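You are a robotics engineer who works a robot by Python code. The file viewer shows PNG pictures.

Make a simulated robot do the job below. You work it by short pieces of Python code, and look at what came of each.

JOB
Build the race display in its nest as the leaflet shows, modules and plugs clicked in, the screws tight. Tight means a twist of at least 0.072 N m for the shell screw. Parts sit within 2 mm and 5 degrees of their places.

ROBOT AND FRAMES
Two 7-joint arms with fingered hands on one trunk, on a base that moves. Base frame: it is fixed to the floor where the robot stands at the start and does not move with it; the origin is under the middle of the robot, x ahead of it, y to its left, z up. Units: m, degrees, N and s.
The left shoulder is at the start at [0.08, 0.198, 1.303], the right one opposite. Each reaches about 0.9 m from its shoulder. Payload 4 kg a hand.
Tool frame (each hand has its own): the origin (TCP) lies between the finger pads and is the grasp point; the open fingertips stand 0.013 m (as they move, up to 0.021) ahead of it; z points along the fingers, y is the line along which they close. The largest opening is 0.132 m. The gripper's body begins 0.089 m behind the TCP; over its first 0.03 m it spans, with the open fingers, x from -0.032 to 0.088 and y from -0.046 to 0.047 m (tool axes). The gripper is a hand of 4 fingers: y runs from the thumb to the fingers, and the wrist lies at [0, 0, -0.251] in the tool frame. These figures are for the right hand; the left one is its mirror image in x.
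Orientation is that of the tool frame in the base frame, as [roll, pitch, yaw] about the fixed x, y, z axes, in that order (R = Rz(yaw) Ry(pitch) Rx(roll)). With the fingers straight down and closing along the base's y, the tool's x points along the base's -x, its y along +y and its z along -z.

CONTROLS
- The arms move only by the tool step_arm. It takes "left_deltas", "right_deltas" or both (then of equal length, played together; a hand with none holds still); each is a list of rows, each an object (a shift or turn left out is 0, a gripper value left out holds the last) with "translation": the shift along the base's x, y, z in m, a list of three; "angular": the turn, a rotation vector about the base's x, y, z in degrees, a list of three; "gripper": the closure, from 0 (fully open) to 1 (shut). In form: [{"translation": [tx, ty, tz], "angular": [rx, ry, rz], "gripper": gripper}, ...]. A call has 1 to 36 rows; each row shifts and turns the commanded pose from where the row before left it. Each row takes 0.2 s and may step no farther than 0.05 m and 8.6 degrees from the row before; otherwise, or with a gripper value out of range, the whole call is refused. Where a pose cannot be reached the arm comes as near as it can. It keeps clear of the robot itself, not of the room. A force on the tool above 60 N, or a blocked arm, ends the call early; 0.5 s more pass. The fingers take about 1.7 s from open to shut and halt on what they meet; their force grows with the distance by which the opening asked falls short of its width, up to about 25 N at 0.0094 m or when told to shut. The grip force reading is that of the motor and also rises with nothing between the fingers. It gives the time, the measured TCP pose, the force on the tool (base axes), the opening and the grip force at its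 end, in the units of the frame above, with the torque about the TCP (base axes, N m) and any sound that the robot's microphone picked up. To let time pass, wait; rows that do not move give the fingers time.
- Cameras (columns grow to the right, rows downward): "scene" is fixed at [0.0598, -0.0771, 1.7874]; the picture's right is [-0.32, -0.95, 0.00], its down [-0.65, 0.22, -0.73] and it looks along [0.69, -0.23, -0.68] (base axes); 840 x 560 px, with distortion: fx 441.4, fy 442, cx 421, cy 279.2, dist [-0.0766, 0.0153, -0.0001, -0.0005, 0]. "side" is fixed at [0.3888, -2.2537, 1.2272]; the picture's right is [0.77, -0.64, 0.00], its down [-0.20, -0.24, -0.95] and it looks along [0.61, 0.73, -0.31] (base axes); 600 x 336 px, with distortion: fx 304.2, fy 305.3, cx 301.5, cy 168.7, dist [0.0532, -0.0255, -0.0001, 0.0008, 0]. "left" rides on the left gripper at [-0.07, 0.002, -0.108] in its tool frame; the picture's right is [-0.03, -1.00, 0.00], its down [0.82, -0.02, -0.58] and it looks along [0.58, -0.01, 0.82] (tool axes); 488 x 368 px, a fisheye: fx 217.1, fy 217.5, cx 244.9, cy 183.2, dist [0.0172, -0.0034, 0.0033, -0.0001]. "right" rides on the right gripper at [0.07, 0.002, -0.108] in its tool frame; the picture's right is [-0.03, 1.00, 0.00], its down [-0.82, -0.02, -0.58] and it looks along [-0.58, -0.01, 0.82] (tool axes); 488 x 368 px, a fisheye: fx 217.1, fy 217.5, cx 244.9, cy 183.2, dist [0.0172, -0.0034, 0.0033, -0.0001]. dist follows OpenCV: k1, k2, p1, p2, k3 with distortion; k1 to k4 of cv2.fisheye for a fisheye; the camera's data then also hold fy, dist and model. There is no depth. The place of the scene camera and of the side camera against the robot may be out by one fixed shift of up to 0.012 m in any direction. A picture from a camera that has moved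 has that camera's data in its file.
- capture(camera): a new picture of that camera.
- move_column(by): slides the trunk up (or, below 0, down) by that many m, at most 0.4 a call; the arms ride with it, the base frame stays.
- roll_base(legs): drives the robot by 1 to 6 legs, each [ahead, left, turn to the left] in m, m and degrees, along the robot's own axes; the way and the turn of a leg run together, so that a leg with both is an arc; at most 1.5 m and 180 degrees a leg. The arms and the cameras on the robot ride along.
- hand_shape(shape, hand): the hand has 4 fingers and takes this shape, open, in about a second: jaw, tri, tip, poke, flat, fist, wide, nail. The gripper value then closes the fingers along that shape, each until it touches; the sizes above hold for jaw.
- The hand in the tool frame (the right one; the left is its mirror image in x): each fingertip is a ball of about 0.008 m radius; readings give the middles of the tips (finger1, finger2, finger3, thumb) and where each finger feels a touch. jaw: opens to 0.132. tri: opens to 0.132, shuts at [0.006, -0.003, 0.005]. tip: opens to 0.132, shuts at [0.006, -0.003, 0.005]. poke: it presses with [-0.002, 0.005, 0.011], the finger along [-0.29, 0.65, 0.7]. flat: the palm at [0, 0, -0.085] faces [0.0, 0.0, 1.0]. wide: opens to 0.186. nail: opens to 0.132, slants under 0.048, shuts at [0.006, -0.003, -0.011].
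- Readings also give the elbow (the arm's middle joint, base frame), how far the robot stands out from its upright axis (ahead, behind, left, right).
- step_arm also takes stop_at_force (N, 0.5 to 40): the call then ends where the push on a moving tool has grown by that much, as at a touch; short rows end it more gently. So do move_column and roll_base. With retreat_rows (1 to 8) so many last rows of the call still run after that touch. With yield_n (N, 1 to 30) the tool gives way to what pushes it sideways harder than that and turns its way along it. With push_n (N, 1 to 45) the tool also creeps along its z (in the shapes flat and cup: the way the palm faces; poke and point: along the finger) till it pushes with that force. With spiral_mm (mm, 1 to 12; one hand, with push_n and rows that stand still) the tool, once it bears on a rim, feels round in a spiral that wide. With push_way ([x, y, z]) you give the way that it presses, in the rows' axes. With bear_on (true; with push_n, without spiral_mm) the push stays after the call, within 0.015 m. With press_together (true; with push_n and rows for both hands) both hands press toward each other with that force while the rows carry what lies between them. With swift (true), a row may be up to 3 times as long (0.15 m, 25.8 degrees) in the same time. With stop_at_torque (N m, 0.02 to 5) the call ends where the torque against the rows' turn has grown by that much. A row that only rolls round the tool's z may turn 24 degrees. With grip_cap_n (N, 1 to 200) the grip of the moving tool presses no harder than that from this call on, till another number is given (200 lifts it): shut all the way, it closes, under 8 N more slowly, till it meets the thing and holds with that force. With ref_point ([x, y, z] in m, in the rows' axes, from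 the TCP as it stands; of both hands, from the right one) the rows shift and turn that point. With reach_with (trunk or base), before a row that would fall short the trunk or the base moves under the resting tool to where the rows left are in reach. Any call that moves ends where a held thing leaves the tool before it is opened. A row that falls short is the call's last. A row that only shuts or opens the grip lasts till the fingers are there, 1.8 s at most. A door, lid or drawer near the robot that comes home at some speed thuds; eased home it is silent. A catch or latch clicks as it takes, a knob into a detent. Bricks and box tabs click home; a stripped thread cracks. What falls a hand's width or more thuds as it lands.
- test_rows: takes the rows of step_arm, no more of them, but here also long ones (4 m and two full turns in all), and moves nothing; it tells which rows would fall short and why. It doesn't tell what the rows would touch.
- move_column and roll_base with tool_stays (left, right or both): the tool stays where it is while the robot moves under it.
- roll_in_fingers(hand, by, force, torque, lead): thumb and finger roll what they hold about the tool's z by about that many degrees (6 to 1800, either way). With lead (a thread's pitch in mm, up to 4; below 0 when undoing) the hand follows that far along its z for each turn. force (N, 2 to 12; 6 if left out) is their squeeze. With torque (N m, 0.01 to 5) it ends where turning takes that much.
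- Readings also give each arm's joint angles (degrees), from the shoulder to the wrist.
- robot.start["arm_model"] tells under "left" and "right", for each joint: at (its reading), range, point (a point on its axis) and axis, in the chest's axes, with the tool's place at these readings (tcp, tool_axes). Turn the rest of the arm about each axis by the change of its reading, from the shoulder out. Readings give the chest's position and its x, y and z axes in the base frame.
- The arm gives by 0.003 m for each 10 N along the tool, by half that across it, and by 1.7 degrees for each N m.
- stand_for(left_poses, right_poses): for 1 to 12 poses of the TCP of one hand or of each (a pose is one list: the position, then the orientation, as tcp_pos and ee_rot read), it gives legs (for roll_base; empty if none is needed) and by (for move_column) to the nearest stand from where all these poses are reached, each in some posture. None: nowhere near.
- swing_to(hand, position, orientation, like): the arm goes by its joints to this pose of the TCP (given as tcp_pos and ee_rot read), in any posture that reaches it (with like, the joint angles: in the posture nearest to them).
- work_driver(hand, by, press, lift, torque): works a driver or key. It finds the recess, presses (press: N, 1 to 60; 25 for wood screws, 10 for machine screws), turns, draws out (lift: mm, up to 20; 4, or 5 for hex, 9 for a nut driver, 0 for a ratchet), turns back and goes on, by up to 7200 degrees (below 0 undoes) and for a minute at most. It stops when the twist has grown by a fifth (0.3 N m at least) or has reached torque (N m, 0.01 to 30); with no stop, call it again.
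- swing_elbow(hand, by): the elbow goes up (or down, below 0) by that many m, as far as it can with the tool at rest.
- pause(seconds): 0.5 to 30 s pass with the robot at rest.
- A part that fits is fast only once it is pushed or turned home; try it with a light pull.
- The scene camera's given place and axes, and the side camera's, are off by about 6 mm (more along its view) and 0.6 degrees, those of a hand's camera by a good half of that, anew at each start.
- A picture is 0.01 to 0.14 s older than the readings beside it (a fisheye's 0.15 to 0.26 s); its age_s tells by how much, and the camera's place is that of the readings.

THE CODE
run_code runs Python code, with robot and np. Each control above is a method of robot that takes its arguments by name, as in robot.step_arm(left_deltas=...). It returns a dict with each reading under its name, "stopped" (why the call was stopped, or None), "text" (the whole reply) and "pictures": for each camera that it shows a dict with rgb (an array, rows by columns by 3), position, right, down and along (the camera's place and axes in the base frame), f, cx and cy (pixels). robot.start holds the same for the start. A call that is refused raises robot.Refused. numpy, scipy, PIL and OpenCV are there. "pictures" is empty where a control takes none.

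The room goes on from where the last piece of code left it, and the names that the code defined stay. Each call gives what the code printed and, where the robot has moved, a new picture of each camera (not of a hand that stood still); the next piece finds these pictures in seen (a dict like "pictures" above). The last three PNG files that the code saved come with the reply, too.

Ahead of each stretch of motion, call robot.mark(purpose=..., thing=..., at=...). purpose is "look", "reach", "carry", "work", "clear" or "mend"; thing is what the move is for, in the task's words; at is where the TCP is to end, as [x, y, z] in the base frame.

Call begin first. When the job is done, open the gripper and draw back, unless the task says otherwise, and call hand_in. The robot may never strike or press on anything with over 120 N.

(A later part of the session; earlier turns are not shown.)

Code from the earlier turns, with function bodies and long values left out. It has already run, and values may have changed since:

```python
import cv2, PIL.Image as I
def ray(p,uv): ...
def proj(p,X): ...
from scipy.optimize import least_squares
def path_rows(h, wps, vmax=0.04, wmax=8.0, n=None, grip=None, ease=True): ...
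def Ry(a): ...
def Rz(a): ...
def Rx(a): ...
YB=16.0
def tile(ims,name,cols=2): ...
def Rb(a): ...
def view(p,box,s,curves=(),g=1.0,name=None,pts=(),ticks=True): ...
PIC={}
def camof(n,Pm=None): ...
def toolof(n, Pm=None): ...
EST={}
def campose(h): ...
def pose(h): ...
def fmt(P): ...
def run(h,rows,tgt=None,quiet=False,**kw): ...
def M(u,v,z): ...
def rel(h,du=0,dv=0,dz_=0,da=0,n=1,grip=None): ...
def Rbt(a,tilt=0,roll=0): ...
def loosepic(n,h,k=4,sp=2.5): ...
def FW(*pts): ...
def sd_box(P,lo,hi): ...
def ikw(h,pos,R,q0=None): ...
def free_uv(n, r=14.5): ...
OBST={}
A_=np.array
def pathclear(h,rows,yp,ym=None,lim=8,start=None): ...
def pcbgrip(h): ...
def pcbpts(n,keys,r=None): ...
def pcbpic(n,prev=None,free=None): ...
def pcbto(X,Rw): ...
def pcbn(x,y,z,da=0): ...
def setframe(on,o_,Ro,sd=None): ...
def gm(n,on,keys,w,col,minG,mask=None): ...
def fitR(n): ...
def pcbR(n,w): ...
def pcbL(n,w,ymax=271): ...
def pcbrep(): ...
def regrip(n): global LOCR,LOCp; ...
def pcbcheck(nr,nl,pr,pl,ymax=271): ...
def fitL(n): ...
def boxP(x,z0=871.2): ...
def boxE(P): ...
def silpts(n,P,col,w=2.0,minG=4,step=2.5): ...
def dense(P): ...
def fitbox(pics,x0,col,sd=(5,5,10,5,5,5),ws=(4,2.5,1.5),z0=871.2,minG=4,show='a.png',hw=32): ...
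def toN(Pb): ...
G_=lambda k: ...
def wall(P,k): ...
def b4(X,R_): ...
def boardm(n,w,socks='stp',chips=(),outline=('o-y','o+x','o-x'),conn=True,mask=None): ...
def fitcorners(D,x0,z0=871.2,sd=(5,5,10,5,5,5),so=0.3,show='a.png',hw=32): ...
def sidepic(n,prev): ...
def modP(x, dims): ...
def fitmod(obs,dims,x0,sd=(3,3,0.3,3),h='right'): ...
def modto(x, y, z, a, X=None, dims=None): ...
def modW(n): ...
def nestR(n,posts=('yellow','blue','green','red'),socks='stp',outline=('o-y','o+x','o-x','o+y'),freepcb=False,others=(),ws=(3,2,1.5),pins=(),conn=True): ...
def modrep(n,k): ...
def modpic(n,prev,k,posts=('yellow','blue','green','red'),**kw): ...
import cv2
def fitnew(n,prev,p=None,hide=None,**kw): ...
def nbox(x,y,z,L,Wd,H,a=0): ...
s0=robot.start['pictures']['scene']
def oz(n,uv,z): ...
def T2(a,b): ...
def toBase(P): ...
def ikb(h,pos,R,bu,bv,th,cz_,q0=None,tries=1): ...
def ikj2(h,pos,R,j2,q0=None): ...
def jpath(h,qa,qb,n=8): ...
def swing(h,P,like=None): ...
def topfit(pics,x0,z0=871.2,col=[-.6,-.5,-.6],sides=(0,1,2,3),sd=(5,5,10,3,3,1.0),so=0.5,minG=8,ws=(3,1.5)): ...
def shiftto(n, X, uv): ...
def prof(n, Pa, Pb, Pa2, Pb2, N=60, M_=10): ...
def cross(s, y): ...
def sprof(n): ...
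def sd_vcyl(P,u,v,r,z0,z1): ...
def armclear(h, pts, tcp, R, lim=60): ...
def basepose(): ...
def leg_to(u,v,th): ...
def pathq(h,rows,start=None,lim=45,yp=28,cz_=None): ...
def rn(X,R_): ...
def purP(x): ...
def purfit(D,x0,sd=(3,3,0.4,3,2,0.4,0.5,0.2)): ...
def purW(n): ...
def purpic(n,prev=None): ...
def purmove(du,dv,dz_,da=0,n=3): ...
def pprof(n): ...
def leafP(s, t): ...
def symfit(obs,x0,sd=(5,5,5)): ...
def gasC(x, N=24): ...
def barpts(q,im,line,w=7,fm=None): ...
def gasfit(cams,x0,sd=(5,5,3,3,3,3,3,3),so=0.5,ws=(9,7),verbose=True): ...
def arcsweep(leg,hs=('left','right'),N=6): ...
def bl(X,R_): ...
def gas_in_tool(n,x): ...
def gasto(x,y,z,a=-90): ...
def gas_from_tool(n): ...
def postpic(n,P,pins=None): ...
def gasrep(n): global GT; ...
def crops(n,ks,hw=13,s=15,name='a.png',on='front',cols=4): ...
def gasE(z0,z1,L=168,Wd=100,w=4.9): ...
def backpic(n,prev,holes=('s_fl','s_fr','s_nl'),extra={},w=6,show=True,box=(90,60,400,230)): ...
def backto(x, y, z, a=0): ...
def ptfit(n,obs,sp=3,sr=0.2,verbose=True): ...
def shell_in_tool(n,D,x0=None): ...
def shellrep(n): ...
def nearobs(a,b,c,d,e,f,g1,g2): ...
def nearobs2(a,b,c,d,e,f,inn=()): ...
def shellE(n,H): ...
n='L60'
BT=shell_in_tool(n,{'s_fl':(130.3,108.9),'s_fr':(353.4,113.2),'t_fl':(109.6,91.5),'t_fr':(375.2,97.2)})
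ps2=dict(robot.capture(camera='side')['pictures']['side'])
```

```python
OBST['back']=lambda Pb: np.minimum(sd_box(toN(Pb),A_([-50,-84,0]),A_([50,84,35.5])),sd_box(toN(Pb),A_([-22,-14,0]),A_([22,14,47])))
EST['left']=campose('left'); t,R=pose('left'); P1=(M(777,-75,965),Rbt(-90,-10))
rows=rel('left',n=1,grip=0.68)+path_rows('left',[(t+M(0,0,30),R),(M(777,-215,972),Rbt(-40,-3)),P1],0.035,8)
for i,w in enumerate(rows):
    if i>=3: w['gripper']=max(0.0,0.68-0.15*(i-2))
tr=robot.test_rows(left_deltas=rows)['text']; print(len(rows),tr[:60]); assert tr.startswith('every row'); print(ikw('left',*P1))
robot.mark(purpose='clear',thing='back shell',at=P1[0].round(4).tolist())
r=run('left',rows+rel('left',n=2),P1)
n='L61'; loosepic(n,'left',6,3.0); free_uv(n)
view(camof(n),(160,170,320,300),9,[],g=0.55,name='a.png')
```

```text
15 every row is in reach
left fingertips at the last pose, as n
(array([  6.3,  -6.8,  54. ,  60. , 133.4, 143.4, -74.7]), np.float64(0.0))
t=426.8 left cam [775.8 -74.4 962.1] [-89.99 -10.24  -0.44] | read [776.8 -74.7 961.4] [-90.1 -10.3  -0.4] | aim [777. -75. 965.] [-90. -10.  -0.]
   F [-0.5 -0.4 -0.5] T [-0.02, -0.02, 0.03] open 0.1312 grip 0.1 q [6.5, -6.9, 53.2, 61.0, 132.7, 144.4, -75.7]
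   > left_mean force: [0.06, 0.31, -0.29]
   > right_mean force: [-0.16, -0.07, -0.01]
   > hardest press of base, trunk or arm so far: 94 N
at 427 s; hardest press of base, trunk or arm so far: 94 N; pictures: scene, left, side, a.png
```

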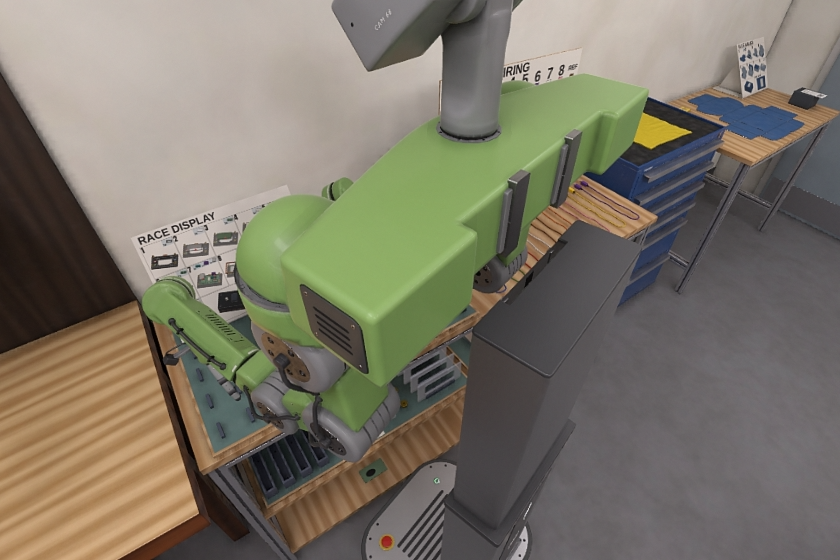

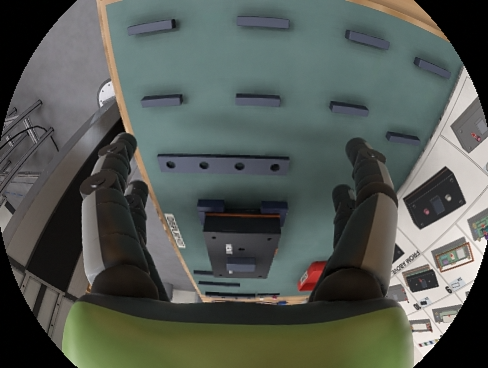

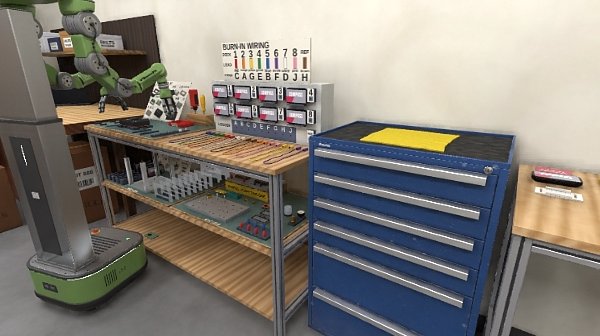

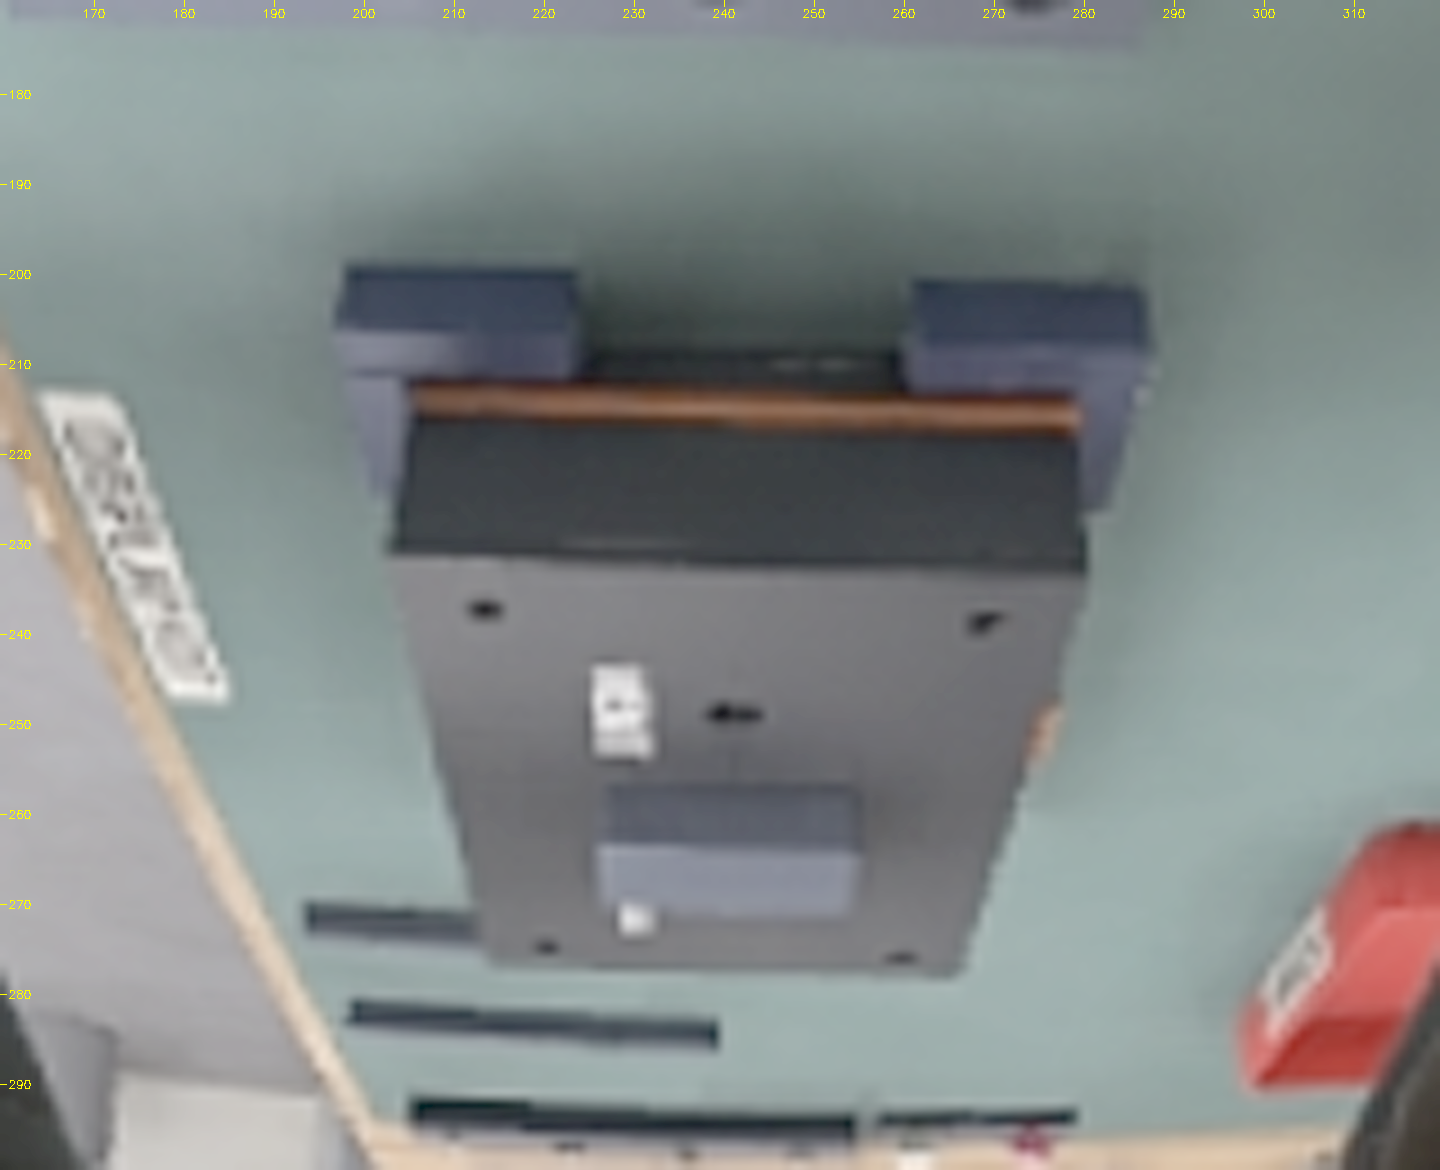

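```python
n='L61'; im=PIC[n]['f32']
for x0 in (210,235,268):
    c=im[206:222,x0:x0+8].mean(1); print(x0,'lum',np.round(c@[.3,.59,.11]).astype(int).tolist(),'R',np.round(c[:,0]).astype(int).tolist())
ptfit(n,[(FW((-59.8,93.6,4))[0],(196.6,206.3)),(FW((59.8,93.6,4))[0],(287.6,208.2)),(FW((-59.8,93.6,-10.4))[0],(197.8,199.0)),(FW((59.8,93.6,-10.4))[0],(286.3,201.6)),(FW((-59.8,50.3,4))[0],(200.5,224.8)),(FW((59.8,50.3,4))[0],(282.3,226.3))],sr=0.15)
q=camof(n)
for nm,P in [('gasket bot',(0,84,5)),('gasket top',(0,84,7.5)),('shell bottom at 8.4',(0,84.3,8.4)),('shell top 35.4',(0,84.3,35.4)),('far top',(0,-83.3,35.4))]: print(nm,np.round(proj(q,FW(P))[0],1))
SH=lambda z,dx=0.5,dy=0.3: FW(*np.vstack([np.linspace((sx*49.8+dx,-83.8+dy,z),(sx*49.8+dx,83.8+dy,z),25) for sx in (1,-1)]+[np.linspace((-49.8+dx,sy*83.8+dy,z),(49.8+dx,sy*83.8+dy,z),20) for sy in (1,-1)]))
view(q,(185,190,300,285),12,[SH(35.4),FW(*np.linspace((-50,84,5),(50,84,5),20)),FW(*np.linspace((-50,84,7.5),(50,84,7.5),20)),FW(*[(sx*36.4+.5,sy*70.4+.3,35.4) for sx in (1,-1) for sy in (1,-1)])],g=0.55,name='a.png')
```

```text
210 lum [26, 32, 32, 32, 31, 25, 14, 31, 45, 34, 15, 16, 18, 19, 20, 20] R [21, 28, 29, 29, 28, 25, 20, 46, 64, 48, 21, 16, 15, 16, 18, 18]
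235 lum [23, 24, 18, 12, 13, 14, 14, 23, 43, 67, 32, 19, 19, 20, 20, 20] R [20, 20, 16, 10, 12, 13, 16, 34, 66, 93, 48, 24, 18, 19, 18, 19]
268 lum [23, 23, 32, 40, 37, 37, 37, 21, 17, 46, 55, 25, 13, 15, 16, 18] R [18, 18, 28, 36, 34, 35, 37, 25, 31, 69, 80, 40, 17, 14, 14, 16]
L61 [ 2.04 -3.66  0.39 -0.   -0.11 -0.04] res [-0.1  0.1 -0.1  1.3  0.4 -0.9  0.  -0.5  0.1 -0.1 -0.2  1.1]
gasket bot [241.8 213.3]
gasket top [241.7 214.9]
shell bottom at 8.4 [241.7 215.3]
shell top 35.4 [241.1 232.8]
far top [239.8 278. ]
at 427 s; hardest press of base, trunk or arm so far: 94 N; pictures: a.png
```

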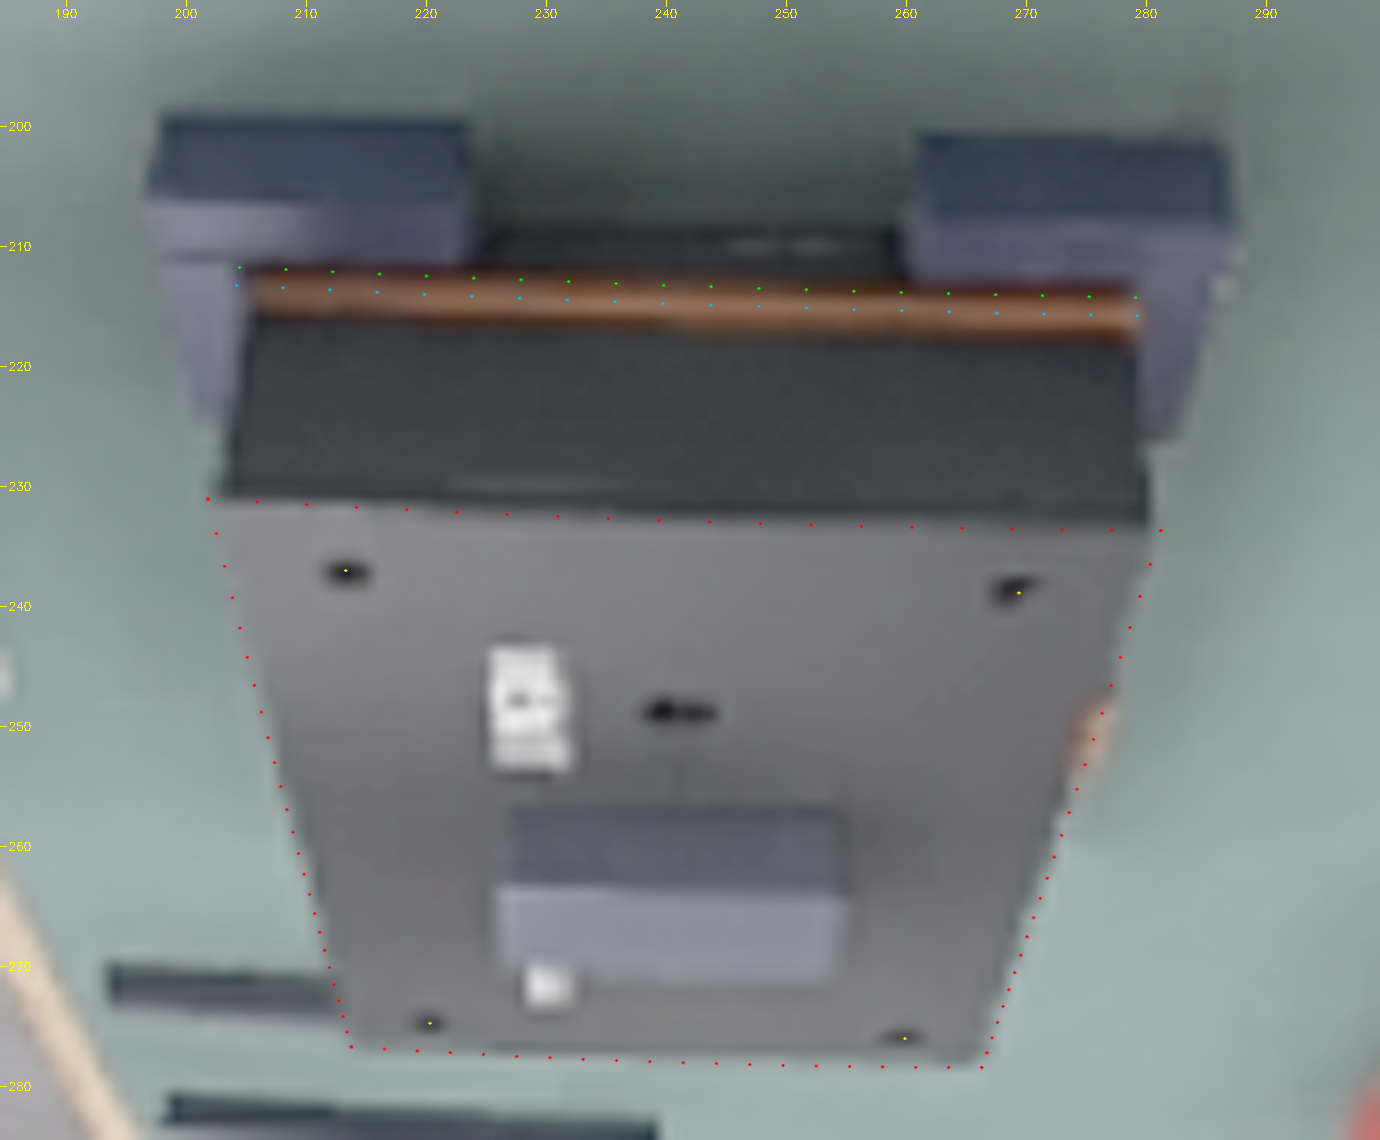

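```python
EST['right']=campose('right'); P1=(M(980,-509,1015),Rbt(180,8))
rows=path_rows('right',[P1],0.03,8,grip=0.5); print(pathclear('right',rows,45,lim=40))
tr=robot.test_rows(right_deltas=rows)['text']; print(len(rows),tr[:60]); assert tr.startswith('every row')
robot.mark(purpose='reach',thing='electric driver',at=M(1074,-509,1120).round(4).tolist())
r=run('right',rows+rel('right',n=2),P1)
n='R144'; loosepic(n,'right',8,1.0); free_uv(n)
view(camof(n),(160,130,330,300),8,[],g=0.7,name='a.png')
```

```text
{}
7 every row is in reach
right fingertips at the last pose, as 
t=428.6 right cam [ 981.  -510.4 1016.1] [-179.98    8.12   -0.2 ] | read [ 981.5 -509.1 1015.8] [-179.9    8.3   -0.1] | aim [ 980. -509. 1015.] [180.   8.  -0.]
   F [0.1 0.4 0.1] T [-0.02, 0.0, 0.0] open 0.0657 grip 0.1 q [7.8, 8.1, 41.7, 66.3, 126.8, 137.9, 44.5]
   > left_mean force: [-0.2, -0.07, 0.21]
   > right_mean force: [-0.18, 0.35, 0.25]
   > hardest press of base, trunk or arm so far: 94 N
at 429 s; hardest press of base, trunk or arm so far: 94 N; pictures: scene, right, side, a.png
```

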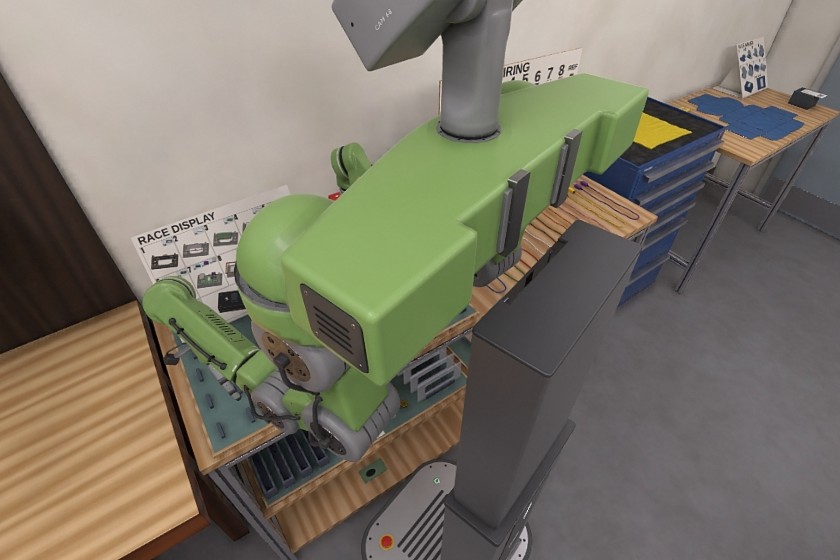

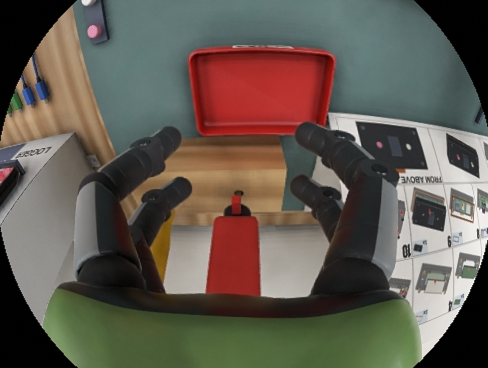

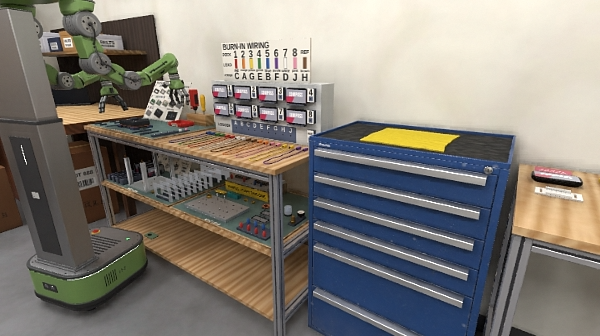

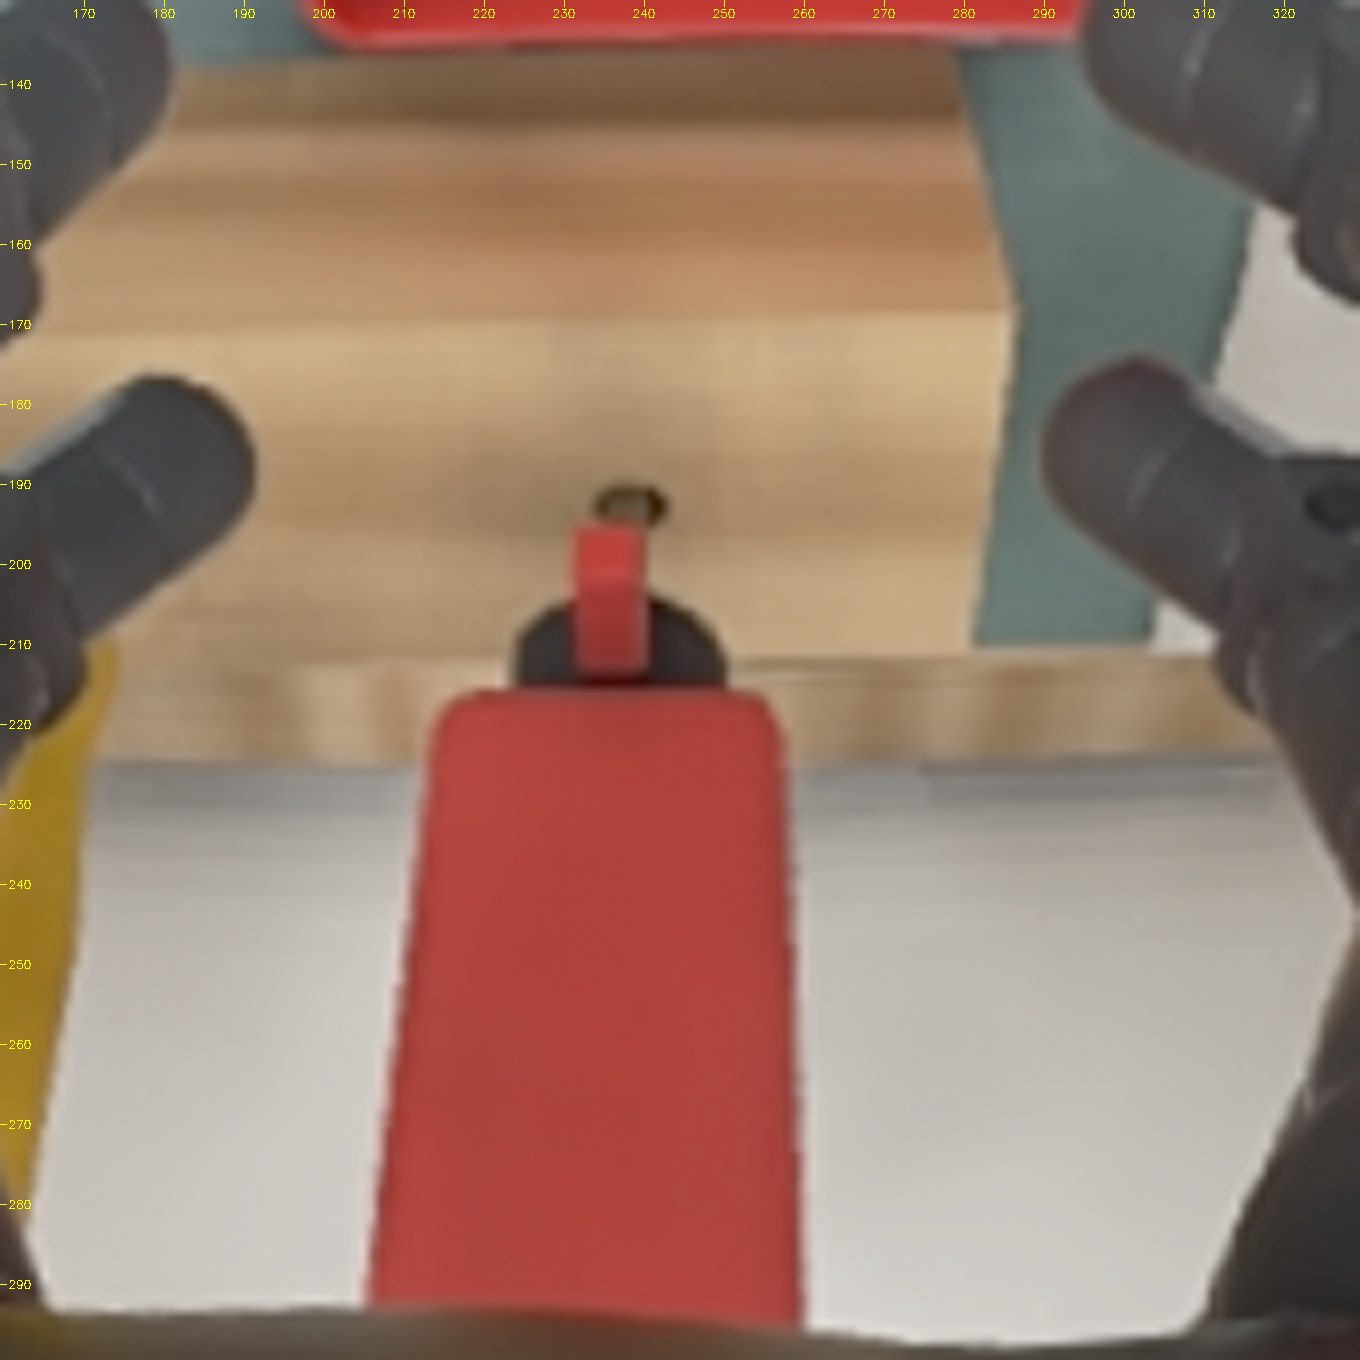

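```python
P1=(M(1073,-511,1118),Rb(180))
rows=path_rows('right',[(M(992,-510,1100),Rbt(180,5)),(M(1020,-511,1126),Rbt(180,2)),P1],0.03,8,grip=0.5); print(pathclear('right',rows,41,lim=40))
tr=robot.test_rows(right_deltas=rows+rel('right',0,0,-50)+rel('right',0,0,-50))['text']; print(len(rows),tr[:260]); assert tr.startswith('every row')
robot.mark(purpose='reach',thing='electric driver',at=P1[0].round(4).tolist())
r=run('right',rows+rel('right',n=2),P1)
n='R145'; loosepic(n,'right',8,1.0); free_uv(n)
view(camof(n),(160,40,330,210),8,[],g=0.7,name='a.png')
```

```text
{'rdrv': (11.9, 6, 0)}
7 every row is in reach
right fingertips at the last pose, as now bent (base frame): [[1.143, -0.159, 1.011], [1.177, -0.149, 1.011], [1.2, -0.227, 1.011], [1.166, -0.238, 1.011]]
t=431.5 right cam [1072.4 -510.4 1116.9] [-179.85   -0.06    0.26] | read [1072.6 -508.9 1116.2] [-179.8    0.1    0.2] | aim [1073. -511. 1118.] [180.   0.  -0.]
   F [0.  0.7 0.1] T [0.0, -0.04, -0.02] open 0.0658 grip 0.0 q [9.2, 45.6, 33.7, 30.4, 125.0, 141.1, 40.9]
   > left_mean force: [-0.01, -0.05, 0.31]
   > right_mean force: [0.25, 0.11, 0.0]
   > hardest press of base, trunk or arm so far: 94 N
at 432 s; hardest press of base, trunk or arm so far: 94 N; pictures: scene, right, side, a.png
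```

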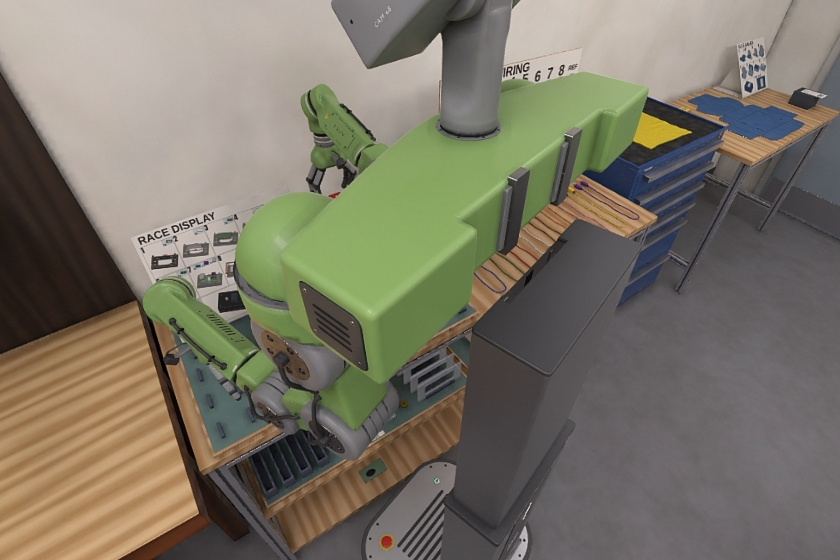

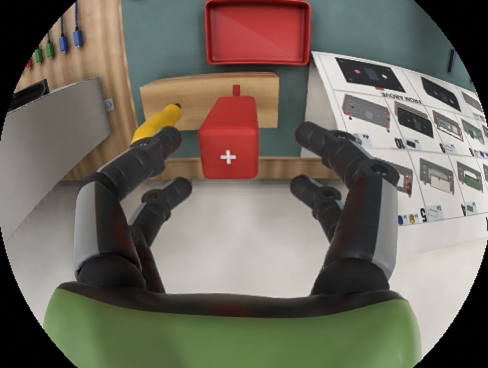

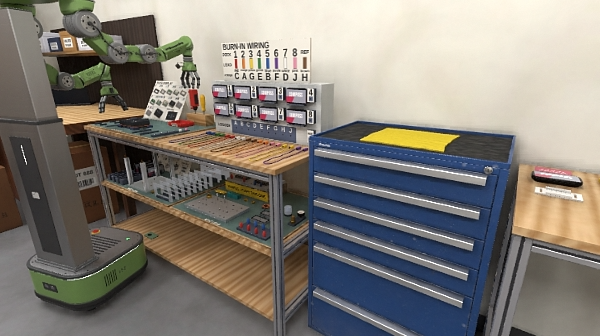

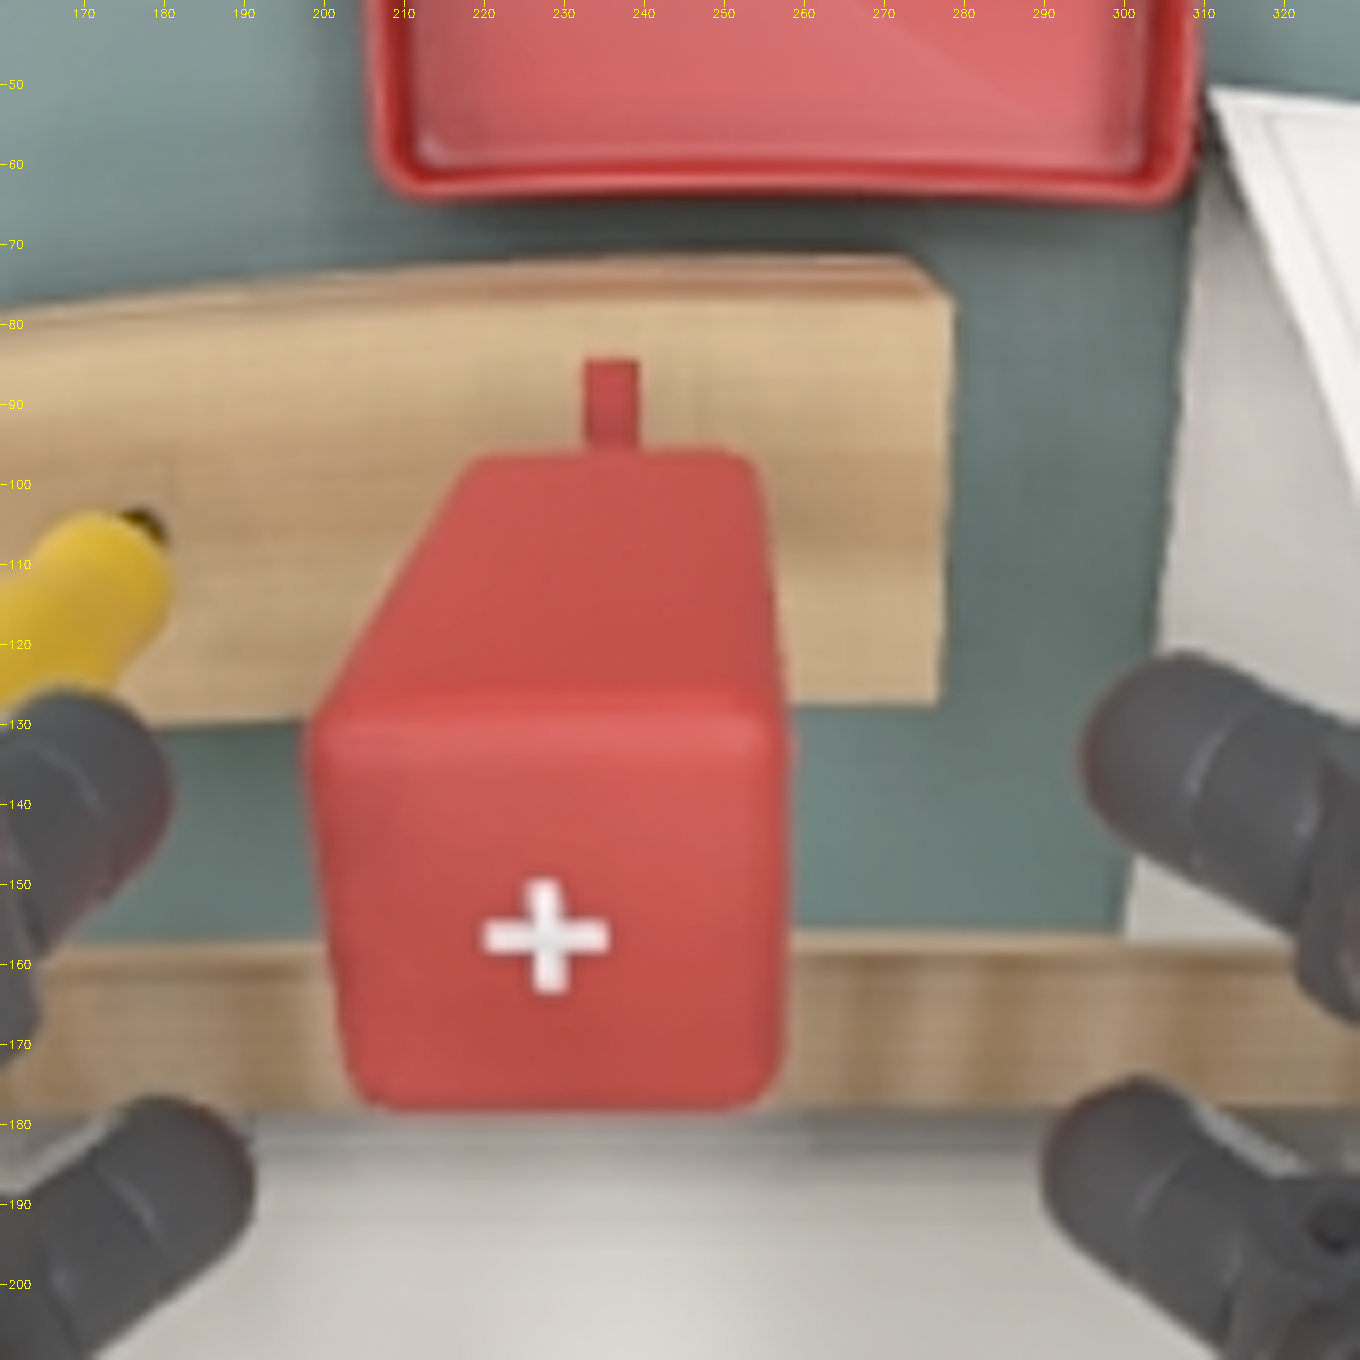

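```python
I.fromarray(cv2.resize(PIC['R145']['rgb'],None,fx=2,fy=2,interpolation=cv2.INTER_CUBIC)).save('a.png')
I.fromarray(cv2.resize(PIC['R144']['rgb'],None,fx=2,fy=2,interpolation=cv2.INTER_CUBIC)).save('b.png')
```

```text
at 432 s; hardest press of base, trunk or arm so far: 94 N; pictures: a.png, b.png
```

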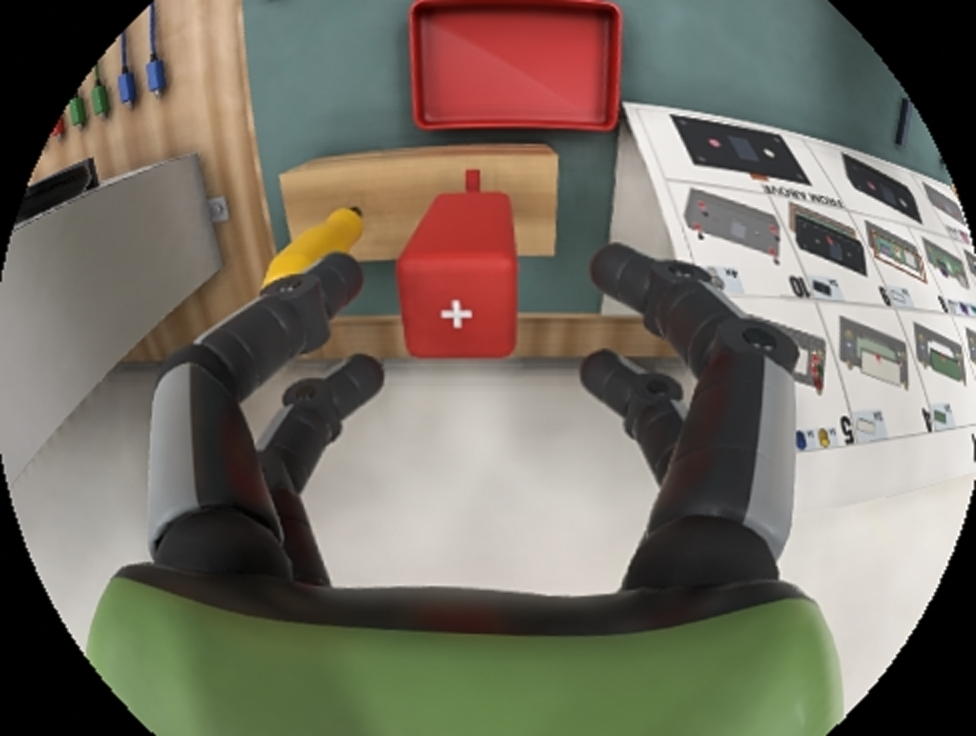

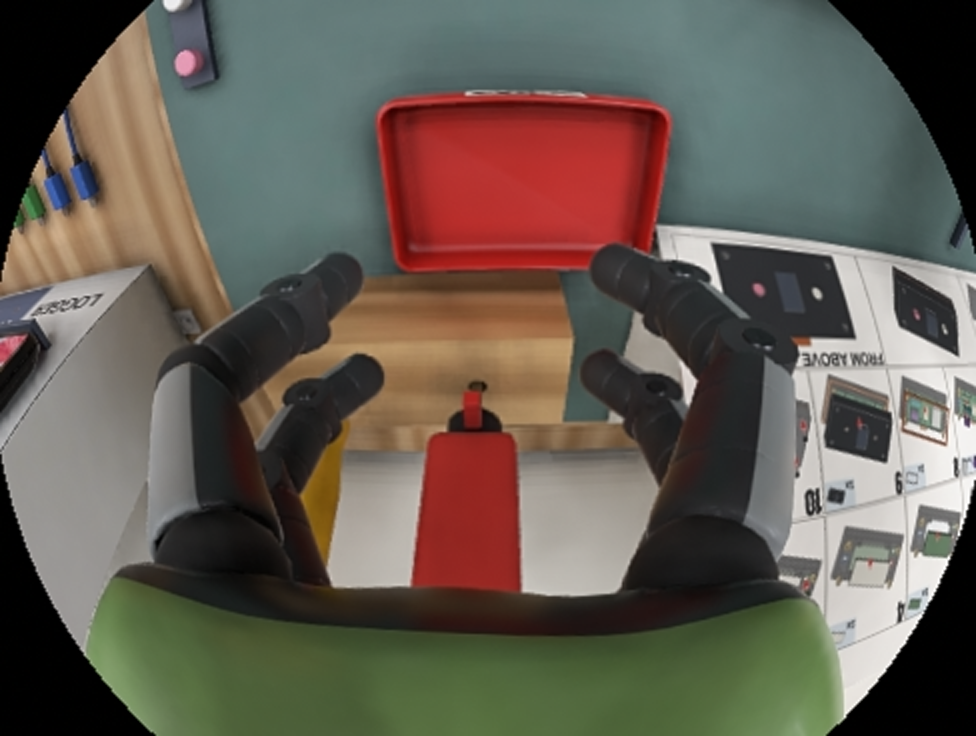

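```python
print(fmt(toolof('R144')),fmt(toolof('R145')))
a=view(camof('R145'),(185,70,285,190),7,g=0.8); b=view(camof('R144'),(190,180,290,300),7,g=0.8)
tile([a,b],'a.png')
sc=robot.capture(camera='scene')['pictures']['scene']; I.fromarray(sc['rgb']).save('b.png')
uv=proj(s0,M(1074,-509,1020))[0]; print(uv)
x,y=uv.astype(int)
view(s0,(x-60,y-60,x+60,y+60),7,name='c.png')
```

```text
[ 981.  -510.4 1016.1] [-179.98    8.12   -0.2 ] [1072.4 -510.4 1116.9] [-179.85   -0.06    0.26]
[338.9757 217.0626]
at 432 s; hardest press of base, trunk or arm so far: 94 N; pictures: a.png, b.png, c.png
```

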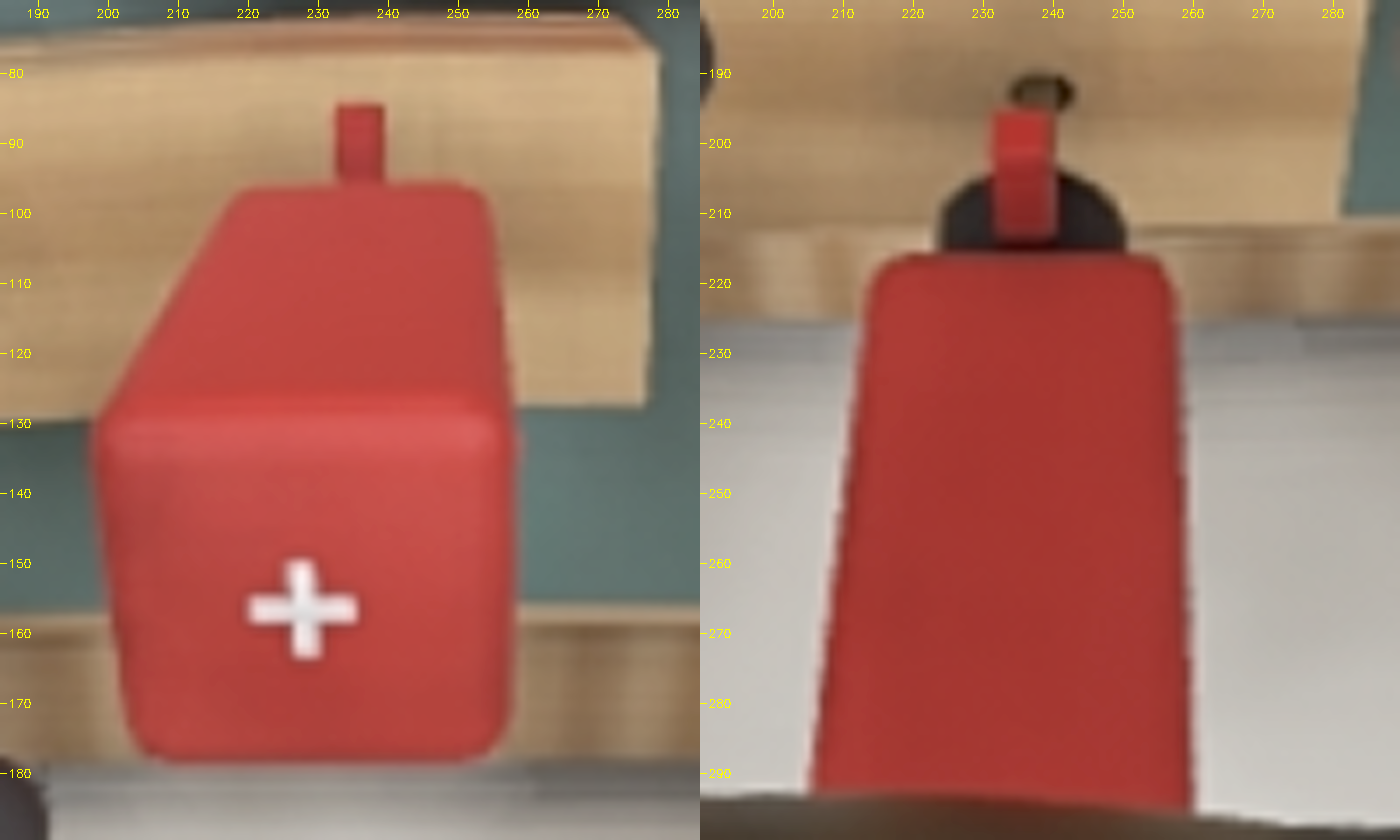

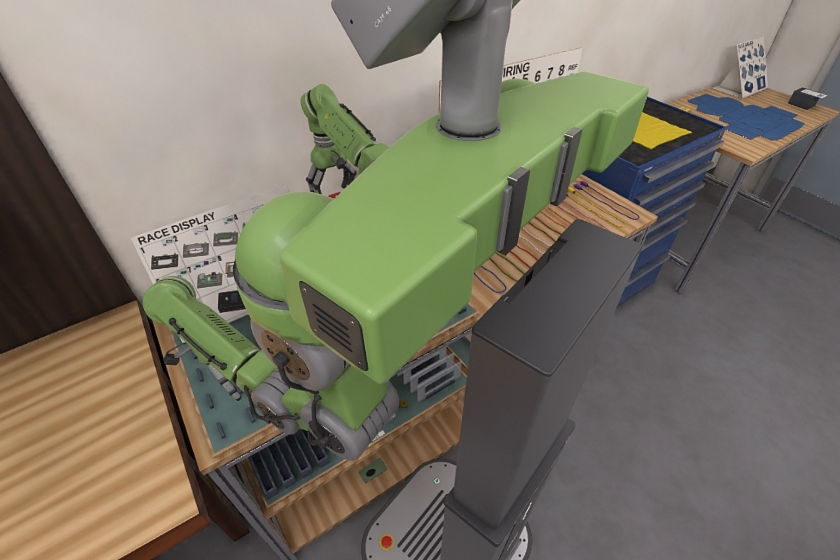

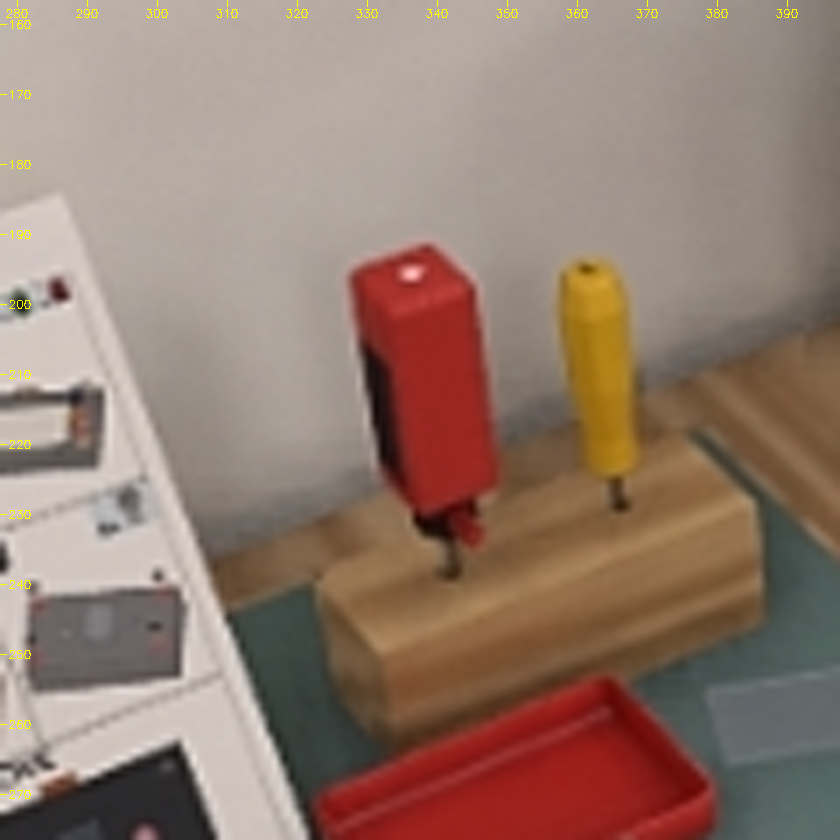

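```python
def redness(p):
    f=p.get('f32',p['rgb'].astype(np.float32)).astype(np.float32); return (f[...,0]-f[...,1])/(f[...,0]+f[...,1]+10)
def edge_pts(p,segs,chan=redness,hw=4):
    # segs: (a,b,n): look across the segment for the strongest step
    im=chan(p); out=[]
    for a,b,n in segs:
        a=np.array(a,float);b=np.array(b,float); d=(b-a)/np.linalg.norm(b-a); nr=np.array([-d[1],d[0]])
        for f in np.linspace(0,1,n):
            c=a+(b-a)*f; t=np.arange(-hw,hw+.01,0.25); P=c+t[:,None]*nr
            v=cv2.remap(im,P[:,0].astype(np.float32)[None],P[:,1].astype(np.float32)[None],cv2.INTER_LINEAR)[0]
            lo,hi=v[:4].mean(),v[-4:].mean(); w=(v-lo)/(hi-lo); out.append(c+nr*(t[0]+(np.clip(1-w,0,1)).sum()*0.25-0.125))
    return np.array(out)
def chroma(p):
    f=p.get('f32',p['rgb'].astype(np.float32)).astype(np.float32); return f[...,1]
E145=edge_pts(PIC['R145'],[((203,121),(216,100),6),((223,96.3),(230,96),2),((242,96),(249,96),2),((255,102),(257.5,124),6),((258.3,136),(257.5,170),6),((210,178.3),(250,178.3),6),((198.5,138),(202.5,170),6)],chroma,3)
E144=edge_pts(PIC['R144'],[((213,226),(205.7,288),10),((257.5,226),(260,290),10)],chroma,3)
E144b=edge_pts(PIC['R144'],[((225,215.7),(229,215.7),2),((243,215.7),(249,215.7),2)],redness,3)
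Es=edge_pts(s0,[((330,194),(336,192),3),((340.5,192.6),(344,196),3),((345.7,200),(348.2,222),6),((328,197),(328.8,204),3),((340,229.5),(346,227),3)],chroma,2.5)
def drv_frame(x):
    R=Rz(YB)@Ry(x[2])@Rx(x[3])@Rz(x[4]); return M(x[0],x[1],939),R
def raybox(o,d,lo,hi):
    t=np.linspace(0.03,1.6,60); out=[]
    for dd in d:
        from scipy.optimize import minimize_scalar
        f=lambda t:np.linalg.norm(np.maximum(np.maximum(lo-(o+dd*t),(o+dd*t)-hi),0))+np.minimum(np.max(np.maximum(lo-(o+dd*t),(o+dd*t)-hi)),0)
        out.append(minimize_scalar(f,bounds=(0.02,2.0),method='bounded',options={'xatol':1e-6}).fun)
    return np.array(out)
def drv_res(x):
    o,R=drv_frame(x); wu,wv,b0,b1,r=x[5:10]*1e-3
    lo=np.array([-wu/2+r,-wv/2+r,b0+r]); hi=np.array([wu/2-r,wv/2-r,b1-r]); out=[]
    for q,E,w,sh in ((camof('R145'),E145,0.3,x[10:13]),(camof('R144'),np.r_[E144,E144b],0.3,x[13:16]),(s0,Es,1.0,x[16:19])):
        pos=q['position']+M(*sh)
        out.append((raybox(R.T@(pos-o),ray(q,E)@R,lo,hi)-r)*1000/w)
    q=dict(camof('R145')); q['position']=q['position']+M(*x[10:13]); out.append((proj(q,o+R@[0,0,b1])[0]-[227.8,156.6])/0.4)
    q=dict(camof('R144')); q['position']=q['position']+M(*x[13:16]); out.append((proj(q,o)[0]-[238.3,192.5])/0.5)
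    q=dict(s0); q['position']=q['position']+M(*x[16:19]); out.append((proj(q,o)[0]-[341.8,238.2])/0.5); out.append((proj(q,o+R@[0,0,b1])[0]-[336.3,195.6])/0.5)
    out.append(x[10:16]/1.0); out.append(x[16:19]/6); out.append([(x[9]-4)/1.5])
    return np.concatenate(out)
x0=np.r_[1074,-509,0,2,0,40,36,36,155,4,np.zeros(9)]
s=least_squares(drv_res,x0,loss='soft_l1',diff_step=None,x_scale=1.0,jac='3-point')
print(np.round(s.x,2)); print(np.round(np.sqrt(np.diag(np.linalg.pinv(s.jac.T@s.jac))),2)); print(np.round(s.fun,1))
DRV=s.x.copy()
```

```text
[1080.1  -516.67   -0.9     0.65   -0.32   42.74   41.95   48.55  156.35    6.18    0.81    0.      0.06   -0.8     0.12   -0.92   -0.25   -6.38
    3.2 ]
[1.36 0.77 0.36 0.13 0.36 1.06 0.42 0.89 1.16 1.15 1.13 0.71 0.88 1.14 0.71 1.08 4.52 2.02 3.34]
[ 0.1  0.  -0.3  0.1 -0.5  0.3 -0.   0.3  0.1 -0.  -0.3 -0.1 -0.1  0.2  0.1  0.2  0.1  0.1  0.4  0.2 -0.2 -0.3  0.  -0.1 -0.1 -0.   0.1 -0.2 -0.
 -0.2  0.2  0.5 -0.4  0.1 -0.8 -0.   0.   0.1  0.3  0.1 -0.   0.1  0.1  0.1 -0.5 -0.1  0.   0.2 -0.   0.   0.3  0.2 -0.2 -0.2 -0.3  0.2  0.5 -0.3
  0.   0.1  0.2 -0.6 -0.5  0.1 -0.6  0.  -0.   0.   0.2  1.   0.2 -0.1 -0.4  1.  -1.2 -0.2  0.3 -0.3 -0.8 -0.7 -0.1 -0.3 -0.1  0.   0.8  0.   0.1
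 -0.8  0.1 -0.9 -0.  -1.1  0.5  1.5]
at 432 s; hardest press of base, trunk or arm so far: 94 N; pictures: none, as the robot has not moved
```

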